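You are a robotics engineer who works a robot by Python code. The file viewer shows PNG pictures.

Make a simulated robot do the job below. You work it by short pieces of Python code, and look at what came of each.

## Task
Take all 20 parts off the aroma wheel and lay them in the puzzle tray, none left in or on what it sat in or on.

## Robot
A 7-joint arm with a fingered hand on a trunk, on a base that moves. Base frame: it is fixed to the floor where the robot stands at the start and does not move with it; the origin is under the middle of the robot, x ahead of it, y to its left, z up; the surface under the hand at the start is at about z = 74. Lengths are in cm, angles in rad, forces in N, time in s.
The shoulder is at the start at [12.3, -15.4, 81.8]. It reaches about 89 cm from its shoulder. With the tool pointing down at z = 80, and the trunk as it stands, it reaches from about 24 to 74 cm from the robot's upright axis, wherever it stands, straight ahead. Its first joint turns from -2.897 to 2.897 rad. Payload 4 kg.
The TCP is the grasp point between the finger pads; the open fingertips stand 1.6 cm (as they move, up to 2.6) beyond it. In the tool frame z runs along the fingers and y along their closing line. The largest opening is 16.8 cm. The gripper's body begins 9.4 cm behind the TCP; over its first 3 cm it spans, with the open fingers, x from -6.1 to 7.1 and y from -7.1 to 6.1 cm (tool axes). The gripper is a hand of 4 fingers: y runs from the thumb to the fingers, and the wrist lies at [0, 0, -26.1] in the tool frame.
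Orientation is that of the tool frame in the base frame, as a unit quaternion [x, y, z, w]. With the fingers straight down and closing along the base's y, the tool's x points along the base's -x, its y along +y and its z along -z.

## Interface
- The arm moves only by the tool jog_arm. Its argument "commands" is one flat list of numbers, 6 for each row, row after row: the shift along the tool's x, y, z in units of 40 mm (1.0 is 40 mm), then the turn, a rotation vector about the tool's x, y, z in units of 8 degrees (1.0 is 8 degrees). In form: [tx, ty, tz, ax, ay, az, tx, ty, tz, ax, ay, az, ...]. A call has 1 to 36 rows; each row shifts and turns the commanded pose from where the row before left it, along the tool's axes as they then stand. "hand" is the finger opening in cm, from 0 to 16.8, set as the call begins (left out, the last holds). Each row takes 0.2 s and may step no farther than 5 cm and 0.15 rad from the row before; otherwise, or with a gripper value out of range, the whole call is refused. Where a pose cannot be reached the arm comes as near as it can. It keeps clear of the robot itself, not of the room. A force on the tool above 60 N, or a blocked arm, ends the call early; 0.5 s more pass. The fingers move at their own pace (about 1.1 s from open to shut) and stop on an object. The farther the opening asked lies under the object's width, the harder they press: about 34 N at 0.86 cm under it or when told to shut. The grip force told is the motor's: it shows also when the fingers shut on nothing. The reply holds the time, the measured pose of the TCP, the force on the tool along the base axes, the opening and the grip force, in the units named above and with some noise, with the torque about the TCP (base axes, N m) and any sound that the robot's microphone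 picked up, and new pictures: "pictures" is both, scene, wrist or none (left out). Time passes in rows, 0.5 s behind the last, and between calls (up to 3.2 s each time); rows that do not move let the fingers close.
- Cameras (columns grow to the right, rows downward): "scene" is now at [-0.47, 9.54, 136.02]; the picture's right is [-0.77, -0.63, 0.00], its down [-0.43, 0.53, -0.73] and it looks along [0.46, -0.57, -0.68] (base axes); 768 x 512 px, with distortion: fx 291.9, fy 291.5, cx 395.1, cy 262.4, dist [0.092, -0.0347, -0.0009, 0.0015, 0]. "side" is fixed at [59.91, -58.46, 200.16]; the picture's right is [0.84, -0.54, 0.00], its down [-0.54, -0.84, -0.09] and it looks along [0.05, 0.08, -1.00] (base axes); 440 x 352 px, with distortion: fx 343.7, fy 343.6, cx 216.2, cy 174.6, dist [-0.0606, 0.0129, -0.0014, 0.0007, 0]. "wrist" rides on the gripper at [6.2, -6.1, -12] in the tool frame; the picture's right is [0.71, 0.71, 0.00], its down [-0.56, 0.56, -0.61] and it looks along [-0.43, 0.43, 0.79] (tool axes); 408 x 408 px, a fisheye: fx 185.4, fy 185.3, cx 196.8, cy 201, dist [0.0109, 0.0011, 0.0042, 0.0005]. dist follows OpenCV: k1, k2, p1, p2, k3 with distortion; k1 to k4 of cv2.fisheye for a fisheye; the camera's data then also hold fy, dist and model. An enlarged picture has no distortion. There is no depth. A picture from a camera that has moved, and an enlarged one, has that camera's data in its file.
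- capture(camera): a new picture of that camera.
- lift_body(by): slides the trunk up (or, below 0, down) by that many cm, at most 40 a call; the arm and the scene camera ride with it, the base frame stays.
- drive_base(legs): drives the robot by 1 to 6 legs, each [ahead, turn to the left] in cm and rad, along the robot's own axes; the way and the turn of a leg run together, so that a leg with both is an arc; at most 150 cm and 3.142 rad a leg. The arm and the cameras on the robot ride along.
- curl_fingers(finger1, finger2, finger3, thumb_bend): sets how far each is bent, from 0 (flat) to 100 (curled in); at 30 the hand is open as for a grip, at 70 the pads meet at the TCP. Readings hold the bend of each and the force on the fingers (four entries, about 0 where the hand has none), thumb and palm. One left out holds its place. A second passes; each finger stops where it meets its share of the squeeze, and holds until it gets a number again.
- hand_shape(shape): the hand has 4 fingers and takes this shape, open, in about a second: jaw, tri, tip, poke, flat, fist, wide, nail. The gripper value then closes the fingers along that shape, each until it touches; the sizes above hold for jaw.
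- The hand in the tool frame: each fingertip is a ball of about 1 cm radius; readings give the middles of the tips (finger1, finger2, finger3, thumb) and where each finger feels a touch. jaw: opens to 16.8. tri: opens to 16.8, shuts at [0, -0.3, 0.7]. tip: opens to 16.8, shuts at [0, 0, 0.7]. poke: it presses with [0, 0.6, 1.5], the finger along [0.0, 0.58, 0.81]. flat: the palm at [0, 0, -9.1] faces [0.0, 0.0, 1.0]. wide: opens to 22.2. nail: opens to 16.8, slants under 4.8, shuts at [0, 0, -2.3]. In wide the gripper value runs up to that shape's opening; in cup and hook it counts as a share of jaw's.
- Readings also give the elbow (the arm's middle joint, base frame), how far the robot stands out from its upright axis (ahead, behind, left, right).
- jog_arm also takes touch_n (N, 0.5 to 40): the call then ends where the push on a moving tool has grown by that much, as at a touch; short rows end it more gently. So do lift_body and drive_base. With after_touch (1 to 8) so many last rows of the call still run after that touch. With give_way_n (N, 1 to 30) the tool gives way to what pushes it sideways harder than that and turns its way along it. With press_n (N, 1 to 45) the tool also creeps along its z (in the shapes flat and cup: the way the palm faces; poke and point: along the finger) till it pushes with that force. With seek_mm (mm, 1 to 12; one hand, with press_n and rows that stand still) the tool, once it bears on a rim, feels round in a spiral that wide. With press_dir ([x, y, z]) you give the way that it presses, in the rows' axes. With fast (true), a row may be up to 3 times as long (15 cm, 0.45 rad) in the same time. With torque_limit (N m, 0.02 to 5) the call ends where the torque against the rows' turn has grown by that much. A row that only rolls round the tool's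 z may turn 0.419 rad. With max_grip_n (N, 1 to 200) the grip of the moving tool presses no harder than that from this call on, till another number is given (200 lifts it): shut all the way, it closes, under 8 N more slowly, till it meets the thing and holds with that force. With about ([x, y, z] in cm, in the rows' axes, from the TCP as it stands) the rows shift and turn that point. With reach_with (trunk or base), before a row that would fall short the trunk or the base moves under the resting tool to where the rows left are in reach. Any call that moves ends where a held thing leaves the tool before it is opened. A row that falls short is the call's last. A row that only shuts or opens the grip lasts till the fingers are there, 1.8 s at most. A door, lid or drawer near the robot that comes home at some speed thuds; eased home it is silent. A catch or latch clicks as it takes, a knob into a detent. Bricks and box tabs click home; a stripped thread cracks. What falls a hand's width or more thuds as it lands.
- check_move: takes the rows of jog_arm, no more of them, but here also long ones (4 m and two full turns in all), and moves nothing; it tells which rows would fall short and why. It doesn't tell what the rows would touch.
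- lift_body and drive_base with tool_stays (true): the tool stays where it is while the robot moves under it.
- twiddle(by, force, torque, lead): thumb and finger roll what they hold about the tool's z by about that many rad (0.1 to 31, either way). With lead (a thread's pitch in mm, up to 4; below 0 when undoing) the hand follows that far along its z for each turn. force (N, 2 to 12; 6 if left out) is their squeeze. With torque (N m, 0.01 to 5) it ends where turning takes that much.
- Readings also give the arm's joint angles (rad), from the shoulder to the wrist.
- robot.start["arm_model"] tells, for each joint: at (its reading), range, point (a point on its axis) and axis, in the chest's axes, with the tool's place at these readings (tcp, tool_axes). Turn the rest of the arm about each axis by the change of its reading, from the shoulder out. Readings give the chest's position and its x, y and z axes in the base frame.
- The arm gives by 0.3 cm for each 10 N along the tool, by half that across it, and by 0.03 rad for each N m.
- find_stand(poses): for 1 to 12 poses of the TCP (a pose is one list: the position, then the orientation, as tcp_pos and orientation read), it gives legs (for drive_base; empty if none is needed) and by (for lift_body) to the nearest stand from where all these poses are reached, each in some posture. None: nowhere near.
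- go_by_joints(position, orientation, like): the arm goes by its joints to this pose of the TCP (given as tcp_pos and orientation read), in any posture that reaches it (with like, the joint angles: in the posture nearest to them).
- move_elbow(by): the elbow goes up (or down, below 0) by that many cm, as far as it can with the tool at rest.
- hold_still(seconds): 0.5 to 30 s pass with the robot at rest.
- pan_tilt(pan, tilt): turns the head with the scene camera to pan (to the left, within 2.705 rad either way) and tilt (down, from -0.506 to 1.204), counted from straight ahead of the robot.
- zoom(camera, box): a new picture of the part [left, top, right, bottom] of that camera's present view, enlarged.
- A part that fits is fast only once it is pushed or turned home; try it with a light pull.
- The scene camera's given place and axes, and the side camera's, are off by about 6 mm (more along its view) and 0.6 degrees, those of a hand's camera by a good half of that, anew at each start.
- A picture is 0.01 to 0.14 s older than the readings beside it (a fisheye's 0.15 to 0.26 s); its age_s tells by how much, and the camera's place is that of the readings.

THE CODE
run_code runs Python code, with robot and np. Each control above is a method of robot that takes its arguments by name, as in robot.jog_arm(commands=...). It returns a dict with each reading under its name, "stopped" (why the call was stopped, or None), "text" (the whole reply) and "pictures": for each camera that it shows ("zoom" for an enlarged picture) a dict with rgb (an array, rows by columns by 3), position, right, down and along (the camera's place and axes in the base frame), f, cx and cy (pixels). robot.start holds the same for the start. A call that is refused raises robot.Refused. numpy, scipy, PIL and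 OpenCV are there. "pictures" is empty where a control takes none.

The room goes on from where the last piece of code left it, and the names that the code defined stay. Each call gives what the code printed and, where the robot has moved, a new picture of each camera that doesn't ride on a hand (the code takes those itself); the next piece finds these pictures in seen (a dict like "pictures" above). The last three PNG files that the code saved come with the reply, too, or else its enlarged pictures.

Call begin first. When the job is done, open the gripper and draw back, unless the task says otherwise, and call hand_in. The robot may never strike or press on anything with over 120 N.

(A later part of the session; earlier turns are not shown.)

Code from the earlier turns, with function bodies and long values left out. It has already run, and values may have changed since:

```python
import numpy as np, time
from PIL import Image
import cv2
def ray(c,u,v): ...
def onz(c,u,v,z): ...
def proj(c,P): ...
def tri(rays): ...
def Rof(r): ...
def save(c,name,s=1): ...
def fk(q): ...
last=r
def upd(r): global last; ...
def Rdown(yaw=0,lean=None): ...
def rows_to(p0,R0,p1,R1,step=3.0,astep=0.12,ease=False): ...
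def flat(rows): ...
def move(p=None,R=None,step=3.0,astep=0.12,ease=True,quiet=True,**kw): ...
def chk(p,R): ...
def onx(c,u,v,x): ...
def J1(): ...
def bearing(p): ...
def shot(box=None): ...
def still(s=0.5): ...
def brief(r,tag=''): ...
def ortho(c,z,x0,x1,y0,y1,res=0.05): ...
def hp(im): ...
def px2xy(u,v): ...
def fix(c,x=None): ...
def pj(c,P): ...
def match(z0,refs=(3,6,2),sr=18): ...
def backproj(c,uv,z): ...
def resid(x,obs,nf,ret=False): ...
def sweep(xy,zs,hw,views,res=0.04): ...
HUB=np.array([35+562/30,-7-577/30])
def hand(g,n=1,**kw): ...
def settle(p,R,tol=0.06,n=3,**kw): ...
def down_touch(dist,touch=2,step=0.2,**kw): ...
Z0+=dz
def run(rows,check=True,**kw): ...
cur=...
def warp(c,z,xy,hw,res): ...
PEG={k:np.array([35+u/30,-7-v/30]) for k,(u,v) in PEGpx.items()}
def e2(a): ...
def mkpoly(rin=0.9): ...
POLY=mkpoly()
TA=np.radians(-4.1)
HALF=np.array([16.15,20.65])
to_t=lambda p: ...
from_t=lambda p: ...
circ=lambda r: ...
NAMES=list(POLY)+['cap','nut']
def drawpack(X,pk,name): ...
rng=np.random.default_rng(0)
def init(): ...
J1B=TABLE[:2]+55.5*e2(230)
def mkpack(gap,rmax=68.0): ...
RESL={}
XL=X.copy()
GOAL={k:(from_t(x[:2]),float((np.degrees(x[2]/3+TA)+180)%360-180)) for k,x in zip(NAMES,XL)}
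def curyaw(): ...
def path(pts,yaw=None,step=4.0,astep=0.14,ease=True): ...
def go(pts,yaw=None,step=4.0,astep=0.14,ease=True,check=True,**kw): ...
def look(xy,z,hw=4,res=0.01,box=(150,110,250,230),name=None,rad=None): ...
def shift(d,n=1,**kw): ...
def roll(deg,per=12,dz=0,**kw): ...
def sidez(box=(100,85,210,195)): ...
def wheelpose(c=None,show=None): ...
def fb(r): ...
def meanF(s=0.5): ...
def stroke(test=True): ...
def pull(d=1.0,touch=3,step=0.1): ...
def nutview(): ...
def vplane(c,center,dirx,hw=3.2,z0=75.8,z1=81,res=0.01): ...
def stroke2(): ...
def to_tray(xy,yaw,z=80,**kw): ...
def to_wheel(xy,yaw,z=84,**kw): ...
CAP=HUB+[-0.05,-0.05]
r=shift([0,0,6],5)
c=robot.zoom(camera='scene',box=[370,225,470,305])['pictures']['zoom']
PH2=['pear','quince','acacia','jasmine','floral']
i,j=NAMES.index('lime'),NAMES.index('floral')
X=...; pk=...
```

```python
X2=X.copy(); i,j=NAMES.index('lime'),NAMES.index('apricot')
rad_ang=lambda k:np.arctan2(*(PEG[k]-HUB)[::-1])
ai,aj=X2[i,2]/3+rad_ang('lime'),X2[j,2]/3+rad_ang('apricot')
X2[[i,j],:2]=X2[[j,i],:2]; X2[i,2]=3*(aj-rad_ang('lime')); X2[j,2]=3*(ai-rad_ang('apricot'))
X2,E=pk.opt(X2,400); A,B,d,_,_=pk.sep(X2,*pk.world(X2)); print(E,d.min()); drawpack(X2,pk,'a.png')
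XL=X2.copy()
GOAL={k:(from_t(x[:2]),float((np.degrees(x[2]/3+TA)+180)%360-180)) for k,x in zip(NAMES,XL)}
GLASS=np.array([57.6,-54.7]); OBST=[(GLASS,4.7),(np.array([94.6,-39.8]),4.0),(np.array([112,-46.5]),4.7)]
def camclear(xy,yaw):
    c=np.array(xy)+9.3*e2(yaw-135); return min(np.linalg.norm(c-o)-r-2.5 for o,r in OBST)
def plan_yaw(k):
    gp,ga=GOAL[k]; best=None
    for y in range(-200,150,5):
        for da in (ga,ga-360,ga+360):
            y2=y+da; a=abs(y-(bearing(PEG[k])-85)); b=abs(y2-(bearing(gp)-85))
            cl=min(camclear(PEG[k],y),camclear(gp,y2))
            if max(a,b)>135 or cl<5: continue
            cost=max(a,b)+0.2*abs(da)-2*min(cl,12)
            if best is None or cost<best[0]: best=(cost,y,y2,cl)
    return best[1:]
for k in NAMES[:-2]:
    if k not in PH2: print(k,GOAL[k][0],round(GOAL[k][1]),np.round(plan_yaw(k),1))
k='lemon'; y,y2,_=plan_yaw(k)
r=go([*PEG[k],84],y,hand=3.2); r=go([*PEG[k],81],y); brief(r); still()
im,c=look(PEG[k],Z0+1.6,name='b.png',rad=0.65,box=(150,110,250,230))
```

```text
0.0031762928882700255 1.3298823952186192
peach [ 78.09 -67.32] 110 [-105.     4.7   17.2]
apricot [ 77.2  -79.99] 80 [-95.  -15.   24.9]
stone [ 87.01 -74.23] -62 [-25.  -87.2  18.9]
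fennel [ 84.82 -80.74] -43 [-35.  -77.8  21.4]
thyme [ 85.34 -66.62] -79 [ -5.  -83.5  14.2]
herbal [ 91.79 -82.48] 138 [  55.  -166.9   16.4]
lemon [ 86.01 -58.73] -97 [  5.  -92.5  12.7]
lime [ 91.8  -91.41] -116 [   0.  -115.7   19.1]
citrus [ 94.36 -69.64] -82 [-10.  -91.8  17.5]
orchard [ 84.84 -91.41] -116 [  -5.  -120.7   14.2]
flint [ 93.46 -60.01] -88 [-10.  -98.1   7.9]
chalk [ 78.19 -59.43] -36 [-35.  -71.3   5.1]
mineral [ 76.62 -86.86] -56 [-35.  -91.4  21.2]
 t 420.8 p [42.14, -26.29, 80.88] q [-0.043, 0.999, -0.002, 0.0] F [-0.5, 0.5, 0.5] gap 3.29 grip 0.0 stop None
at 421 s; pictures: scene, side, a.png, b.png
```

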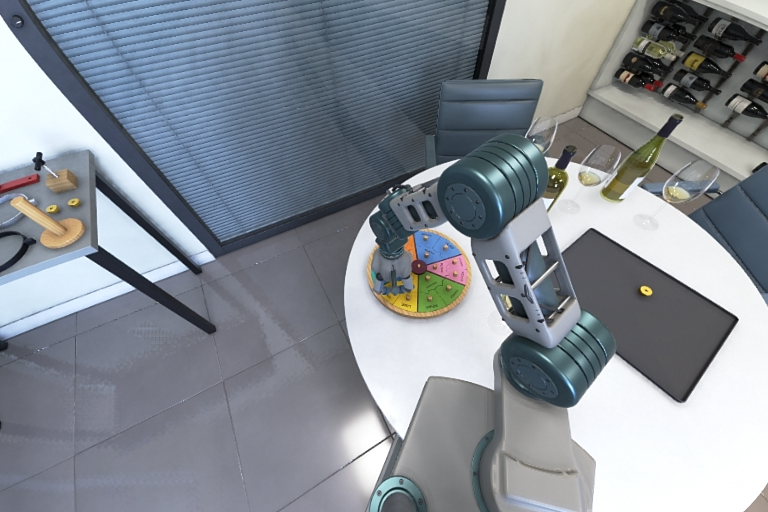

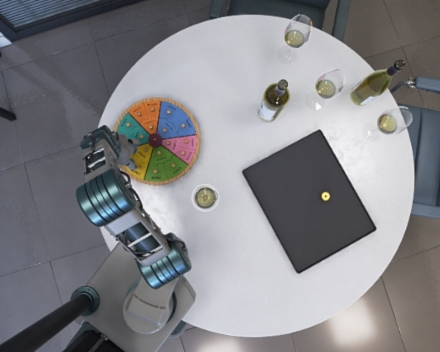

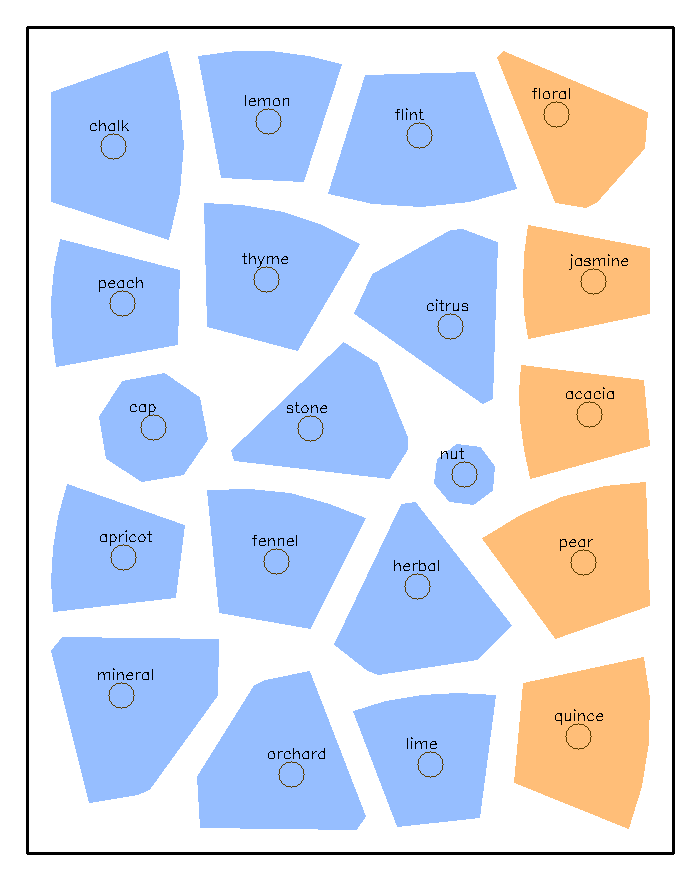

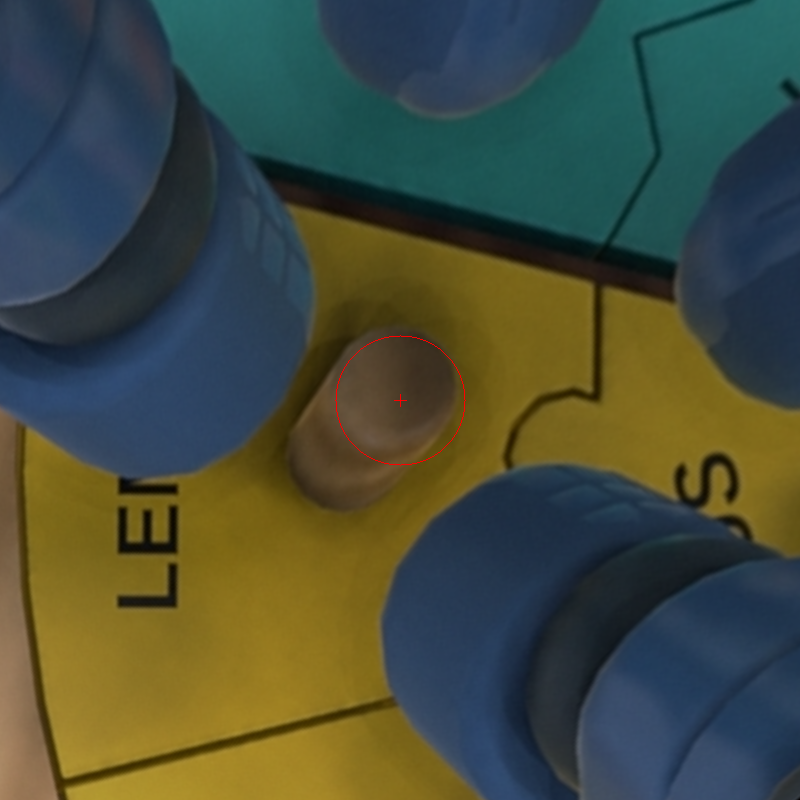

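```python
r=go([*PEG[k],79.6],y,ease=False,hand=2.6)
r=down_touch(1.9,2,0.15); brief(r)
r=shift([0,0,0.1],1)
r=hand(0,6,max_grip_n=6); brief(r); print(r['fingertips'],r['finger forces'])
save(shot([130,110,270,250]),'a.png',2)
r=pull(1.5,4,0.15); brief(r); print(r['fingertips'],r['finger forces'])
save(shot([130,110,270,250]),'b.png',2)
c=robot.zoom(camera='scene',box=[360,245,440,315])['pictures']['zoom']; save(c,'c.png')
```

```text
t 425.0 p [42.34, -26.18, 78.13] q [-0.042, 0.999, 0.003, 0.001] F [0.8, -0.1, 0.1] gap 2.56 grip 0.1 stop stopped in row 13: the force on the tool changed by as much as was asked; the commanded pose now lies on the row's line, as far along as the tool got
   !! touch: [-, -, -, [0.12, -2.23, 1.8]]
   !! stopped in row 13: the force on the tool changed by as much as was asked; the commanded pose now lies on the row's line, as far along as the tool got
 t 427.5 p [42.28, -26.16, 78.14] q [-0.041, 0.999, 0.004, 0.001] F [-0.8, 0.9, -0.2] gap 0.83 grip 4.2 stop None
   !! mean force: [-0.15, 0.14, 0.21]
   !! touch: [[0.75, 0.03, 0.68], [-0.03, 0.83, 0.75], [-0.6, 0.13, 0.7], [-0.06, -0.59, 0.6]]
[[1.4, 0.01, 0.77], [-0.06, 1.46, 0.67], [-1.28, 0.03, 0.65], [-0.08, -1.21, 0.58]] [4.9, 5.5, 3.6, 0.0, 3.4, 0.0]
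 t 430.0 p [42.42, -26.32, 79.84] q [-0.041, 0.999, 0.004, 0.001] F [0.4, 0.3, -0.8] gap 0.84 grip 4.0 stop None
   !! touch: [[0.73, 0.02, 0.68], [0.03, 0.75, 0.7], [-0.61, 0.14, 0.65], [-0.03, -0.51, 0.55]]
[[1.4, 0.01, 0.77], [-0.06, 1.46, 0.67], [-1.28, 0.03, 0.65], [-0.08, -1.21, 0.58]] [4.7, 5.3, 3.6, 0.0, 3.7, 0.1]
at 430 s; pictures: scene, side, a.png, b.png, c.png
```

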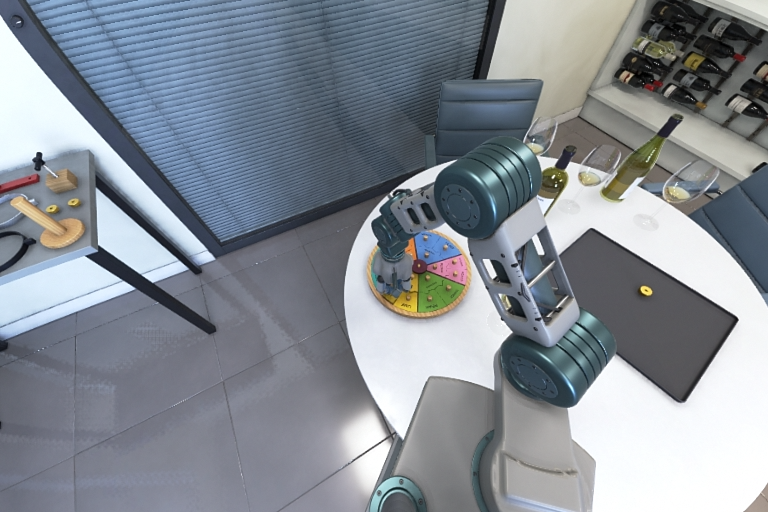

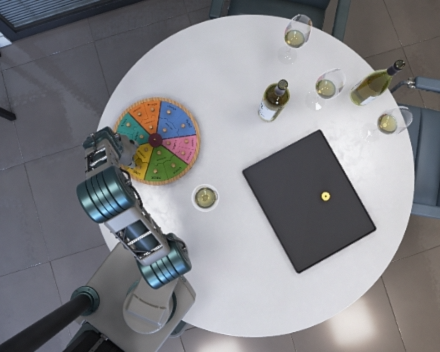

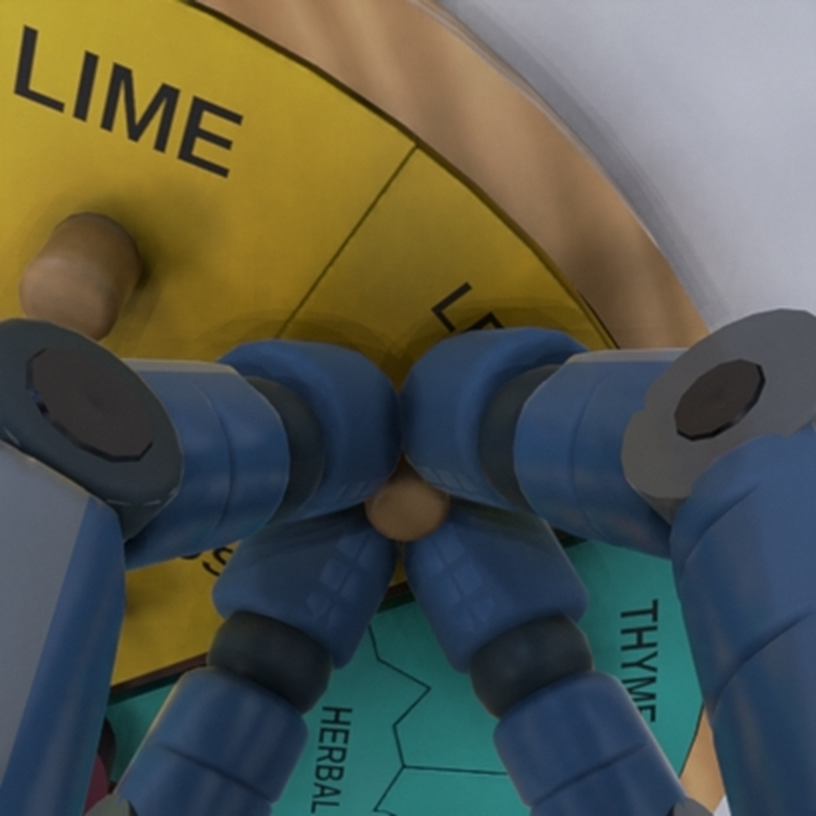

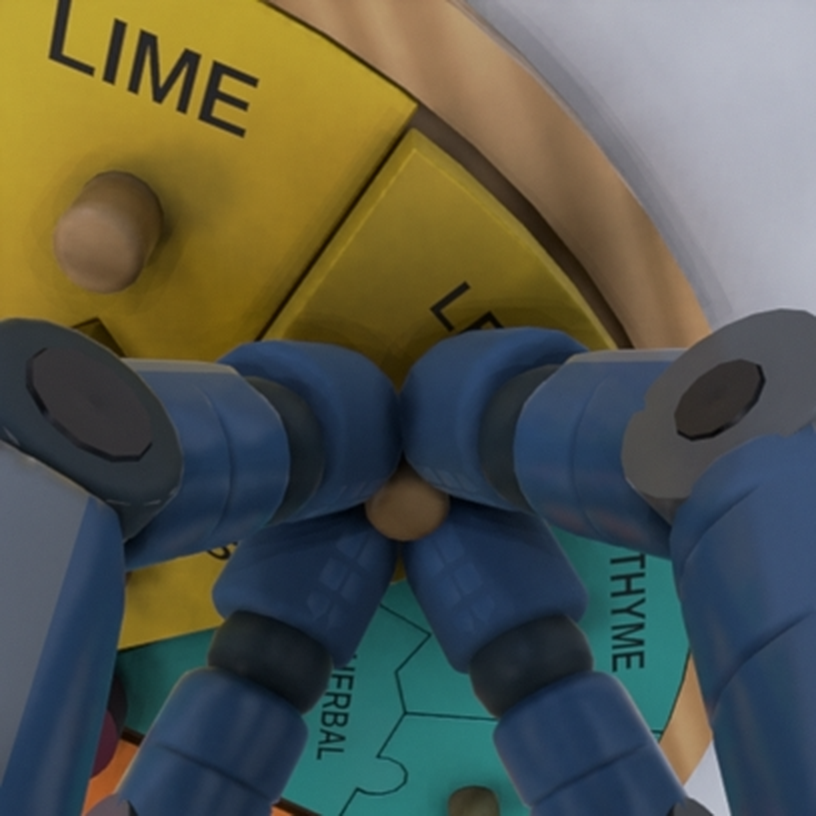

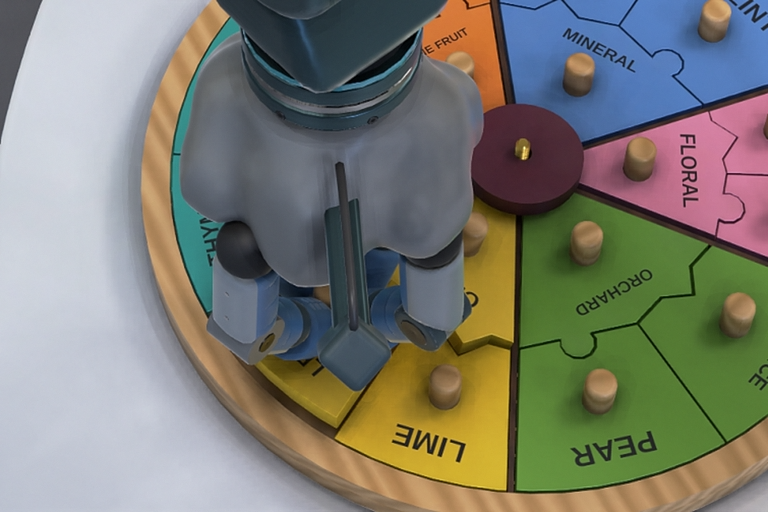

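```python
print(meanF(1.0))
c=robot.zoom(camera='scene',box=[385,258,440,303])['pictures']['zoom']; save(c,'a.png',1.5)
save(shot([100,150,220,270]),'b.png',2)
save(sidez([115,120,175,180]),'c.png',2)
```

```text
[ 0.06 -0.13 -0.39]
at 431 s; pictures: scene, side, a.png, b.png, c.png
```

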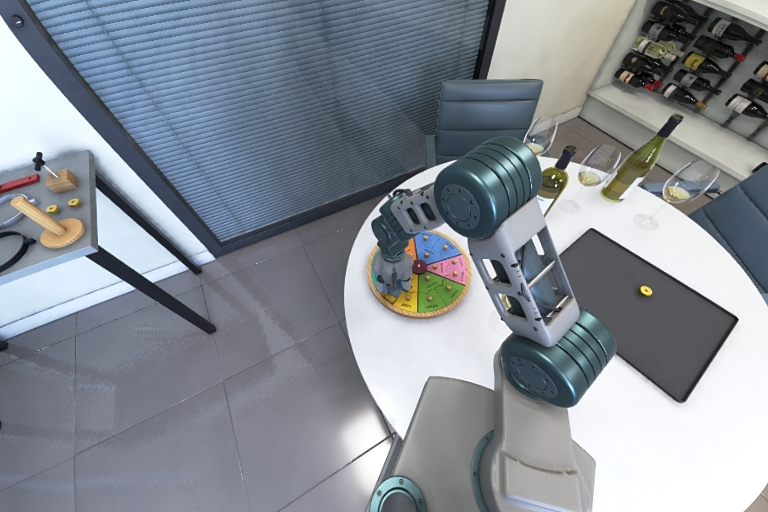

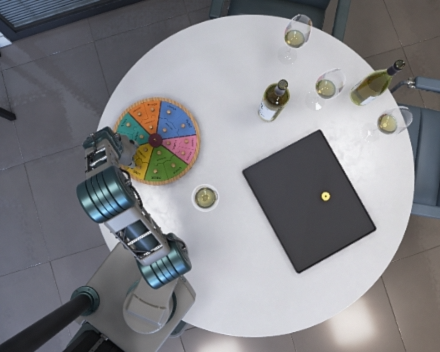

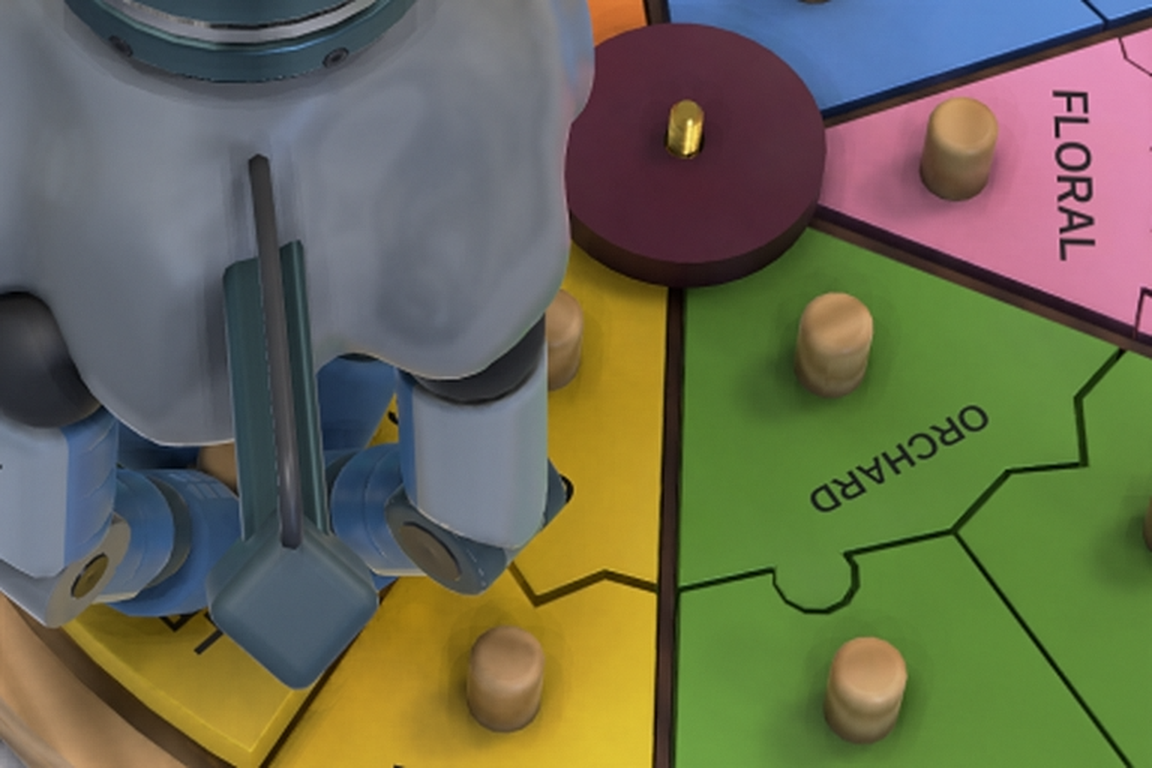

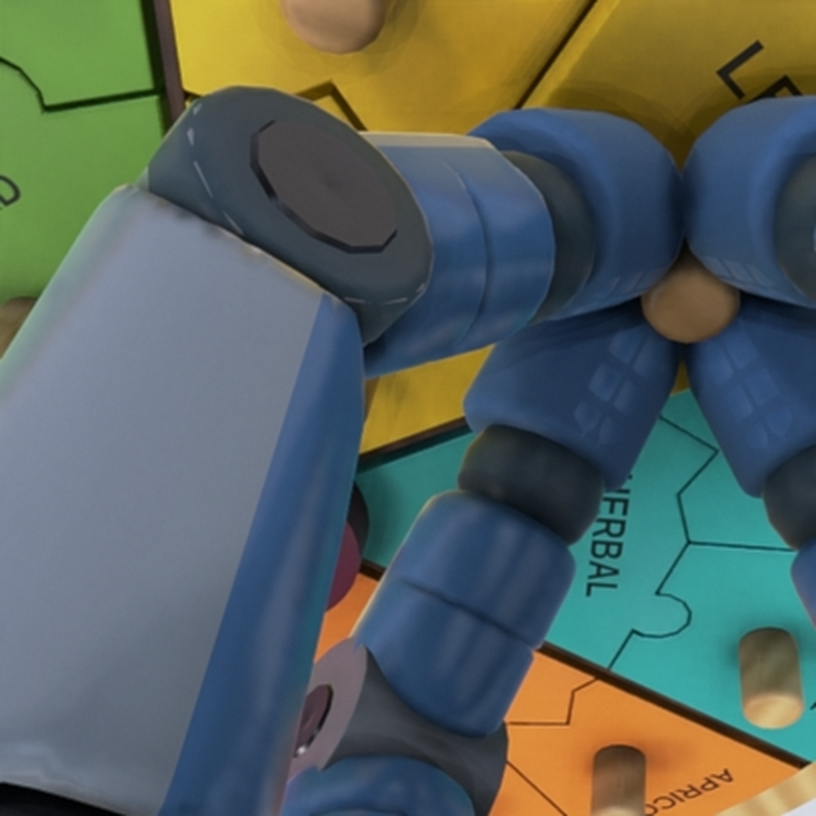

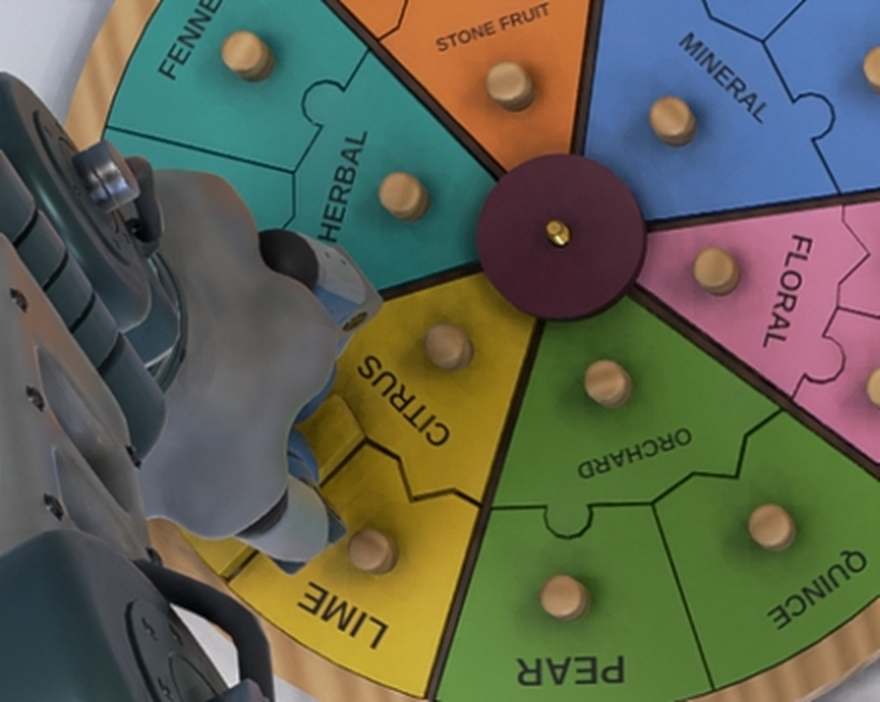

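```python
r=pull(3,4,0.5); brief(r)
c=robot.zoom(camera='scene',box=[360,245,440,315])['pictures']['zoom']; save(c,'c.png')
def drawpoly(im,P,center,hw,res,col=(255,0,0)):
    q=np.round(np.c_[(P[:,0]-center[0]+hw)/res,(center[1]+hw-P[:,1])/res]).astype(np.int32); cv2.polylines(im,[q],True,col,1)
def goalpoly(k):
    if k in ('cap','nut'): return np.array([(2.6 if k=='cap' else 1.5)*e2(a) for a in range(0,360,15)])+GOAL[k][0]
    a=np.radians(GOAL[k][1]); return POLY[k]@np.array([[np.cos(a),np.sin(a)],[-np.sin(a),np.cos(a)]])+GOAL[k][0]
TRAYP=from_t(HALF*np.array([[1,1],[1,-1],[-1,-1],[-1,1]]))
def heldview(k,name=None,hw=8,res=0.025):
    c=fix(shot([110,80,290,260])); z=last['tcp_pos'][2]-1.62; xy=GOAL[k][0]
    im=warp(c,z,xy,hw,res).copy(); drawpoly(im,goalpoly(k),xy,hw,res)
    if name: Image.fromarray(im).save(name)
    return im
r=to_tray(GOAL[k][0],y2,79.5); brief(r); print(r['joint angles'],r['elbow'])
heldview(k,'a.png'); save(shot([130,110,270,250]),'b.png',2)
```

```text
t 432.7 p [42.53, -26.25, 82.57] q [-0.041, 0.999, 0.004, 0.001] F [0.2, 0.3, 0.1] gap 0.78 grip 4.4 stop None
   !! touch: [[0.71, -0.01, 0.77], [-0.04, 0.77, 0.73], [-0.65, 0.14, 0.78], [-0.04, -0.45, 0.66]]
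 t 441.7 p [86.05, -58.62, 79.58] q [0.722, 0.692, 0.003, -0.003] F [0.7, -0.2, 0.6] gap 0.77 grip 4.3 stop None
   !! touch: [[0.7, 0.01, 0.82], [-0.01, 0.75, 0.67], [-0.63, 0.05, 0.74], [0.04, -0.53, 0.7]]
[0.239, -0.155, 0.874, 1.508, -0.012, 0.759, 0.311] [64.77, -64.87, 124.24]
at 442 s; pictures: scene, side, c.png, a.png, b.png
```

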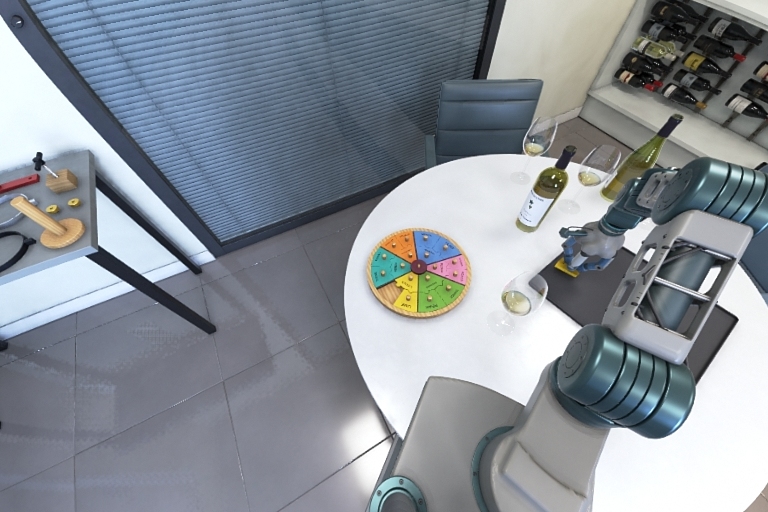

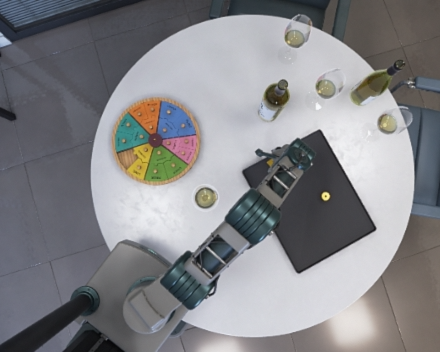

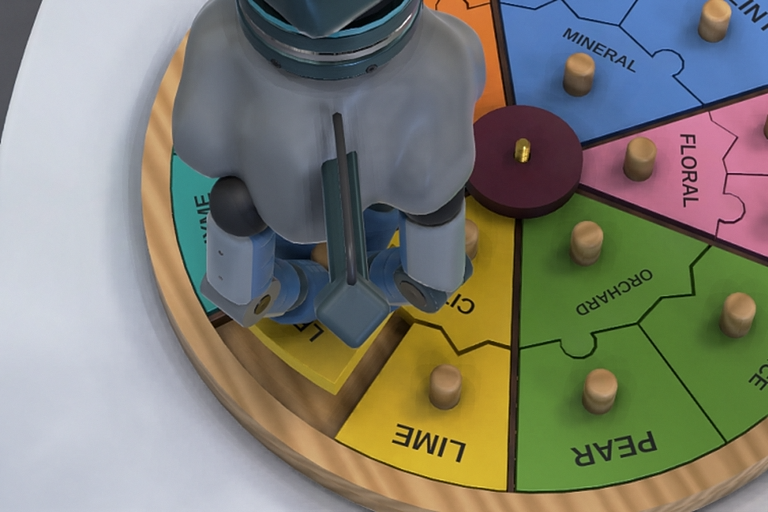

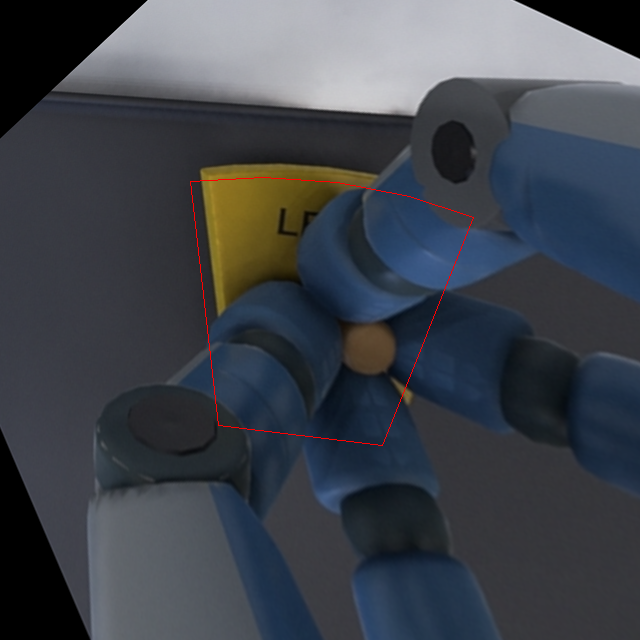

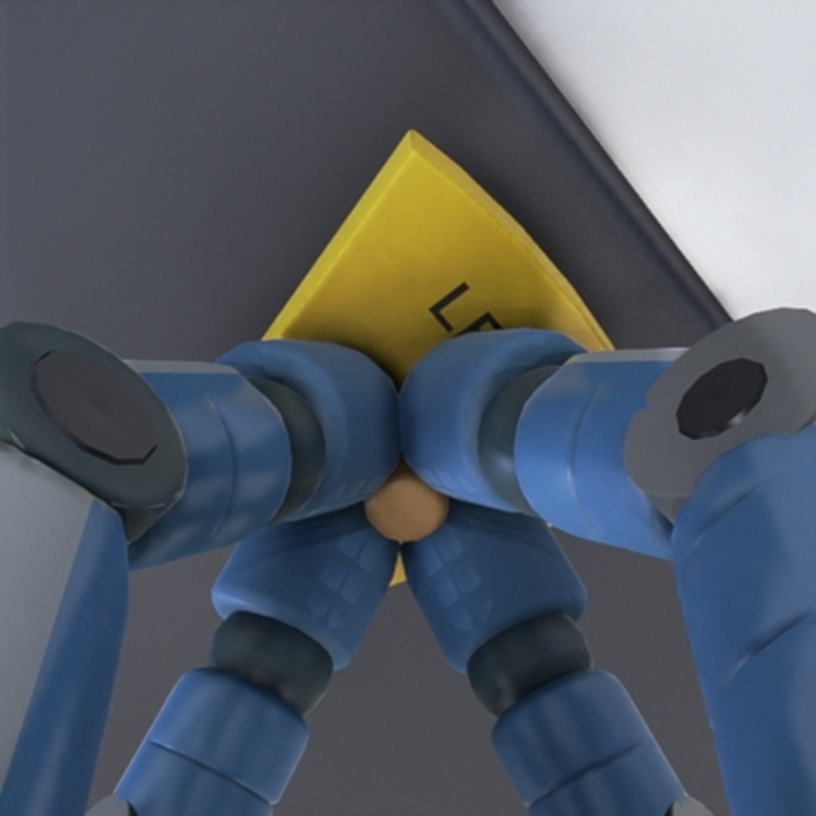

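```python
def gripcen(r=None):
    t=np.array((r or last)['fingertips']); return np.array([(t[0,0]+t[2,0])/2,(t[1,1]+t[3,1])/2,0])
def setdown(k,yaw,zexp=77.2,op=2.6):
    off=Rdown(yaw).apply(gripcen())[:2]
    go([*(GOAL[k][0]-off),zexp+1.3],yaw,ease=False)
    r=down_touch(2.0,2,0.13); print(' down',r['tcp_pos'],r['contact_force'],bool(r['stopped']))
    if not r['stopped'] or abs(r['tcp_pos'][2]-zexp)>0.45: raise RuntimeError('unexpected height')
    r=hand(op,4); r=shift([0,0,4.5],4); 
    return r
def placedview(k,name=None,hw=9,res=0.03):
    still(); c=fix(shot([110,50,290,230])); xy=GOAL[k][0]
    im=warp(c,75.55,xy,hw,res).copy()
    for n in NAMES: drawpoly(im,goalpoly(n),xy,hw,res,(255,0,0) if n==k else (0,255,255))
    drawpoly(im,TRAYP,xy,hw,res,(0,255,0))
    if name: Image.fromarray(im).save(name)
    return im
r=setdown(k,y2); brief(r); shift([0,0,4],2,hand=9); placedview(k,'a.png')
```

```text
down [86.07, -58.76, 77.24] [0.3, 0.0, 1.5] True
 t 448.3 p [86.1, -58.79, 81.58] q [0.721, 0.693, -0.003, 0.0] F [-0.4, -0.4, -0.3] gap 2.65 grip 0.1 stop None
at 450 s; pictures: scene, side, a.png
```

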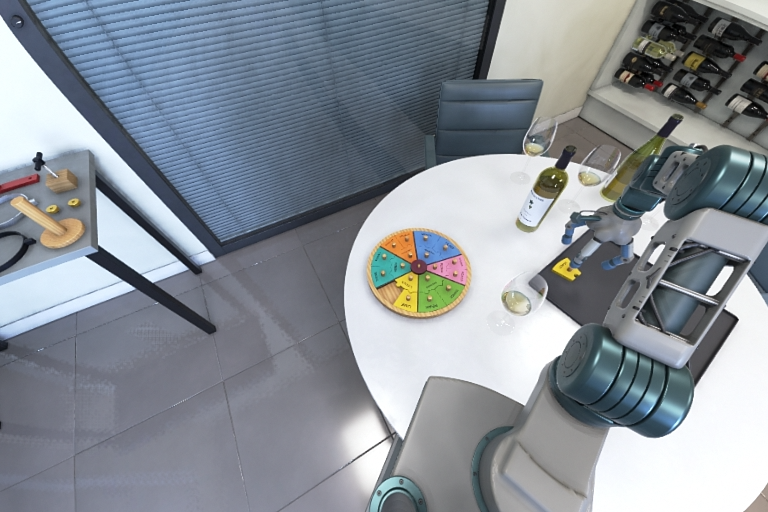

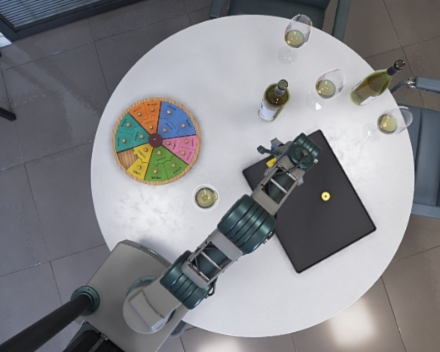

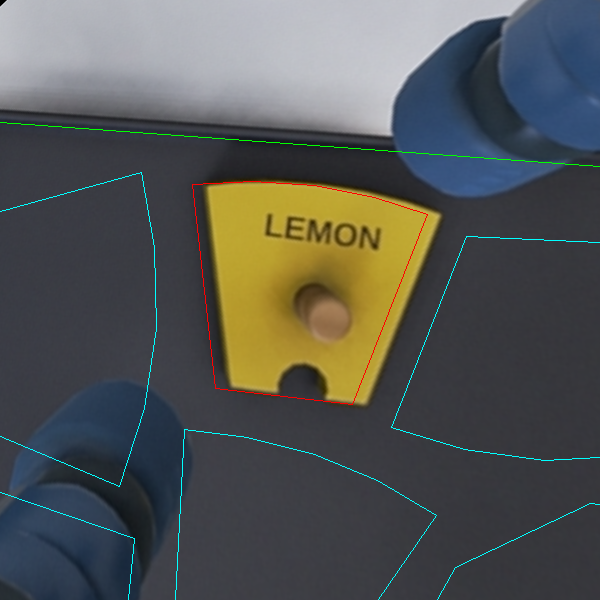

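```python
DONE=['nut','lemon']
def grip(k,yaw,xy=None):
    xy=PEG[k] if xy is None else xy
    go([*xy,81],yaw,hand=2.7); go([*xy,79.6],yaw,ease=False)
    r=down_touch(1.9,2,0.15); z=r['tcp_pos'][2]; print(' touch',r['tcp_pos'],bool(r['stopped']))
    if not 77.7<z<78.45: raise RuntimeError('unexpected height')
    r=shift([0,0,0.08],1)
    r=hand(0,6,max_grip_n=6); print(' grip',r['finger_gap'],r['finger forces'],gripcen(),r['mean force'])
    if not 0.5<r['finger_gap']<1.4: raise RuntimeError('bad grip')
def liftout():
    r=pull(1.5,4,0.15); print(' lift',r['tcp_pos'],r['contact_force'],r['stopped'])
    if r['stopped']: raise RuntimeError('stuck')
    still(1.0); r=pull(3.5,4,0.35); print(' lift',r['tcp_pos'],r['finger_gap'],r['stopped'],meanF())
def views(a='a.png',b='b.png'):
    save(shot([100,70,300,270]),a,1.6)
    p=proj(SC,[[*HUB,77]])[0]
    save(robot.zoom(camera='scene',box=[int(p[0]-75),int(p[1]-55),int(p[0]+75),int(p[1]+55)])['pictures']['zoom'],b)
SC=seen['scene']
def fetch(k):
    global cur
    y,y2,_=plan_yaw(k); cur=(k,y,y2); print(cur)
    to_wheel(PEG[k],y,84,hand=2.7); grip(k,y); liftout()
def deliver(name='c.png'):
    k,y,y2=cur
    r=to_tray(GOAL[k][0],y2,80); print(' over',r['tcp_pos'],r['finger_gap'],r['joint angles'])
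    if not 0.5<r['finger_gap']<1.4: raise RuntimeError('lost')
    h=heldview(k,hw=9,res=0.03)
    setdown(k,y2); DONE.append(k); shift([0,0,4],2,hand=9); p=placedview(k)
    Image.fromarray(np.hstack([h[:600,:600],p[:600,:600]])).save(name)
fetch('lime'); views()
```

```text
('lime', 0, -115.72042770313533)
 touch [43.66, -31.53, 78.11] True
 grip 0.72 [5.6, 5.7, 3.9, 0.1, 4.9, 0.1] [0.25 0.23 0.  ] [-0.27, 0.16, 0.21]
 lift [43.72, -31.57, 79.6] [0.6, 0.3, -0.2] None
 lift [43.81, -31.72, 83.15] 0.53 None [ 0.32 -0.18 -0.23]
at 470 s; pictures: scene, side, a.png, b.png
```

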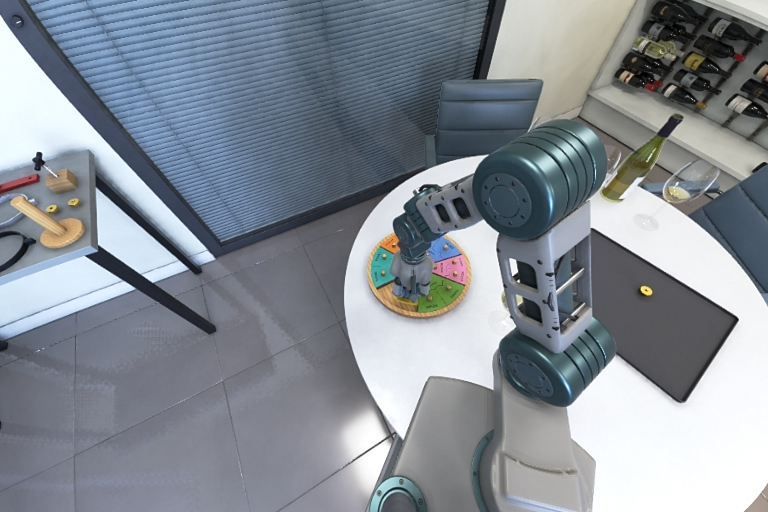

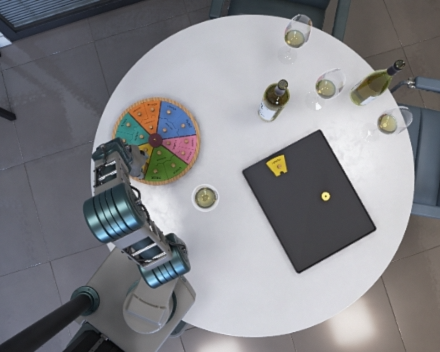

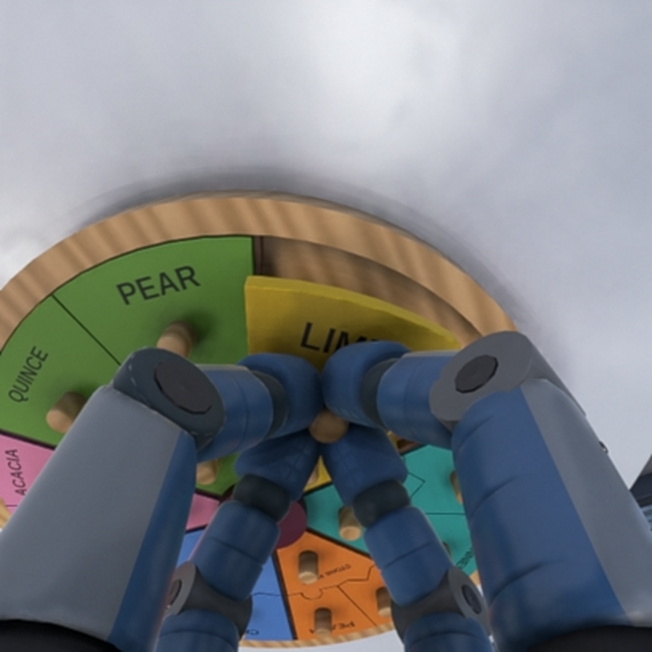

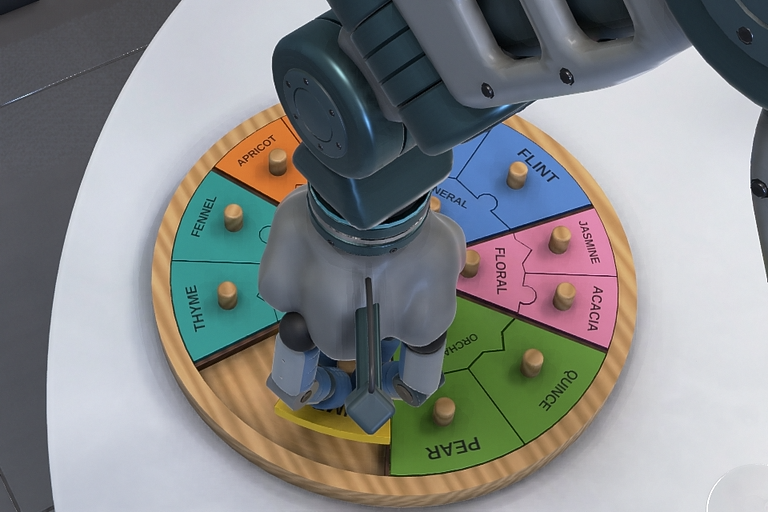

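```python
c1=shot([140,130,260,250]); r=still(3); brief(r); print(r['fingertips'],r['finger forces']); c2=shot([140,130,260,250])
Image.fromarray(np.hstack([c1['rgb'],c2['rgb']])).resize((1400,700)).save('a.png')
```

```text
t 473.1 p [43.8, -31.69, 83.1] q [0.001, 1.0, 0.001, 0.001] F [0.3, -0.1, -0.4] gap 0.56 grip 6.0 stop None
   !! mean force: [-0.06, -0.04, -0.28]
   !! touch: [[0.94, 0.11, 0.71], [0.23, 0.87, 0.71], [-0.32, 0.06, 0.69], [0.05, -0.38, 0.68]]
[[1.58, 0.06, 0.69], [0.03, 1.61, 0.72], [-1.08, -0.01, 0.71], [0.0, -1.14, 0.68]] [6.3, 7.8, 4.0, 0.1, 6.9, 0.0]
at 473 s; pictures: scene, side, a.png
```

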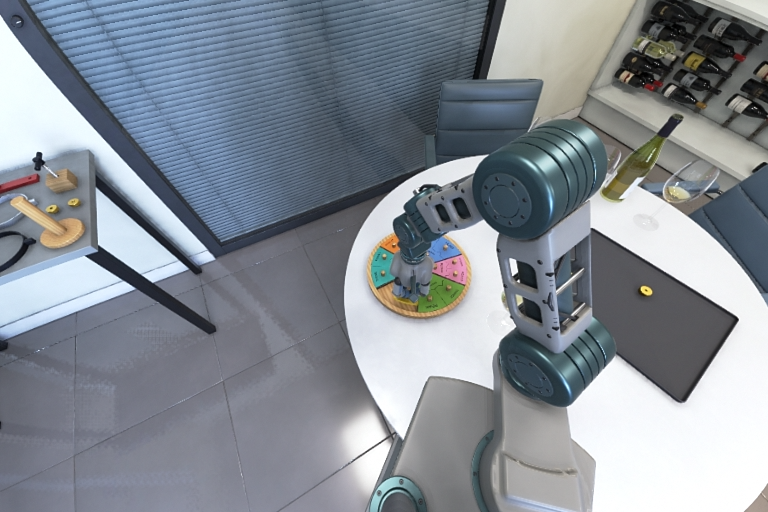

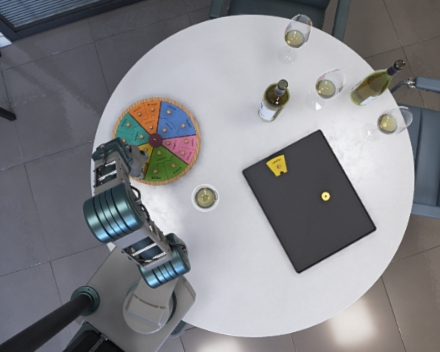

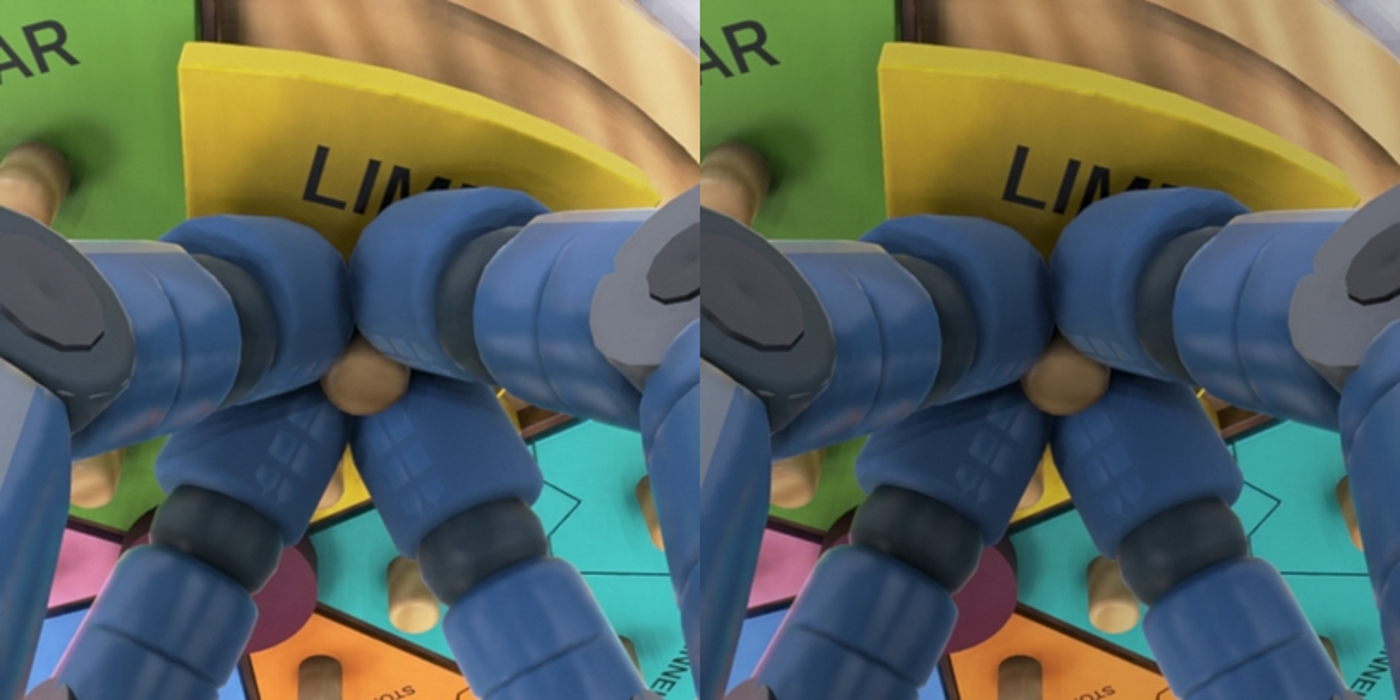

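```python
def deliver(name='c.png'):
    k,y,y2=cur
    r=to_tray(GOAL[k][0],y2,80); print(' over',r['tcp_pos'],r['finger_gap'],r['joint angles'])
    if not 0.3<r['finger_gap']<1.4: raise RuntimeError('lost')
    h=heldview(k,hw=9,res=0.03)
    setdown(k,y2); DONE.append(k); shift([0,0,4],2,hand=9); p=placedview(k)
    Image.fromarray(np.hstack([h[:600,:600],p[:600,:600]])).save(name)
deliver(); fetch('chalk'); views()
```

```text
over [92.01, -91.35, 79.94] 0.55 [0.574, 0.073, 1.131, 0.983, 0.002, 1.031, 0.148]
 down [91.28, -91.48, 77.31] [-0.4, -0.5, 0.6] True
('chalk', -35, -71.32354900648687)
 touch [63.58, -20.17, 78.12] True
 grip 0.88 [5.6, 3.8, 2.8, 0.1, 5.1, 0.0] [ 0.18 -0.15  0.  ] [-0.32, -0.09, 0.81]
 lift [63.63, -19.98, 79.65] [0.7, -0.2, -0.2] None
 lift [63.69, -20.2, 83.06] 0.89 None [ 0.18 -0.01 -0.37]
at 513 s; pictures: scene, side, c.png, a.png, b.png
```

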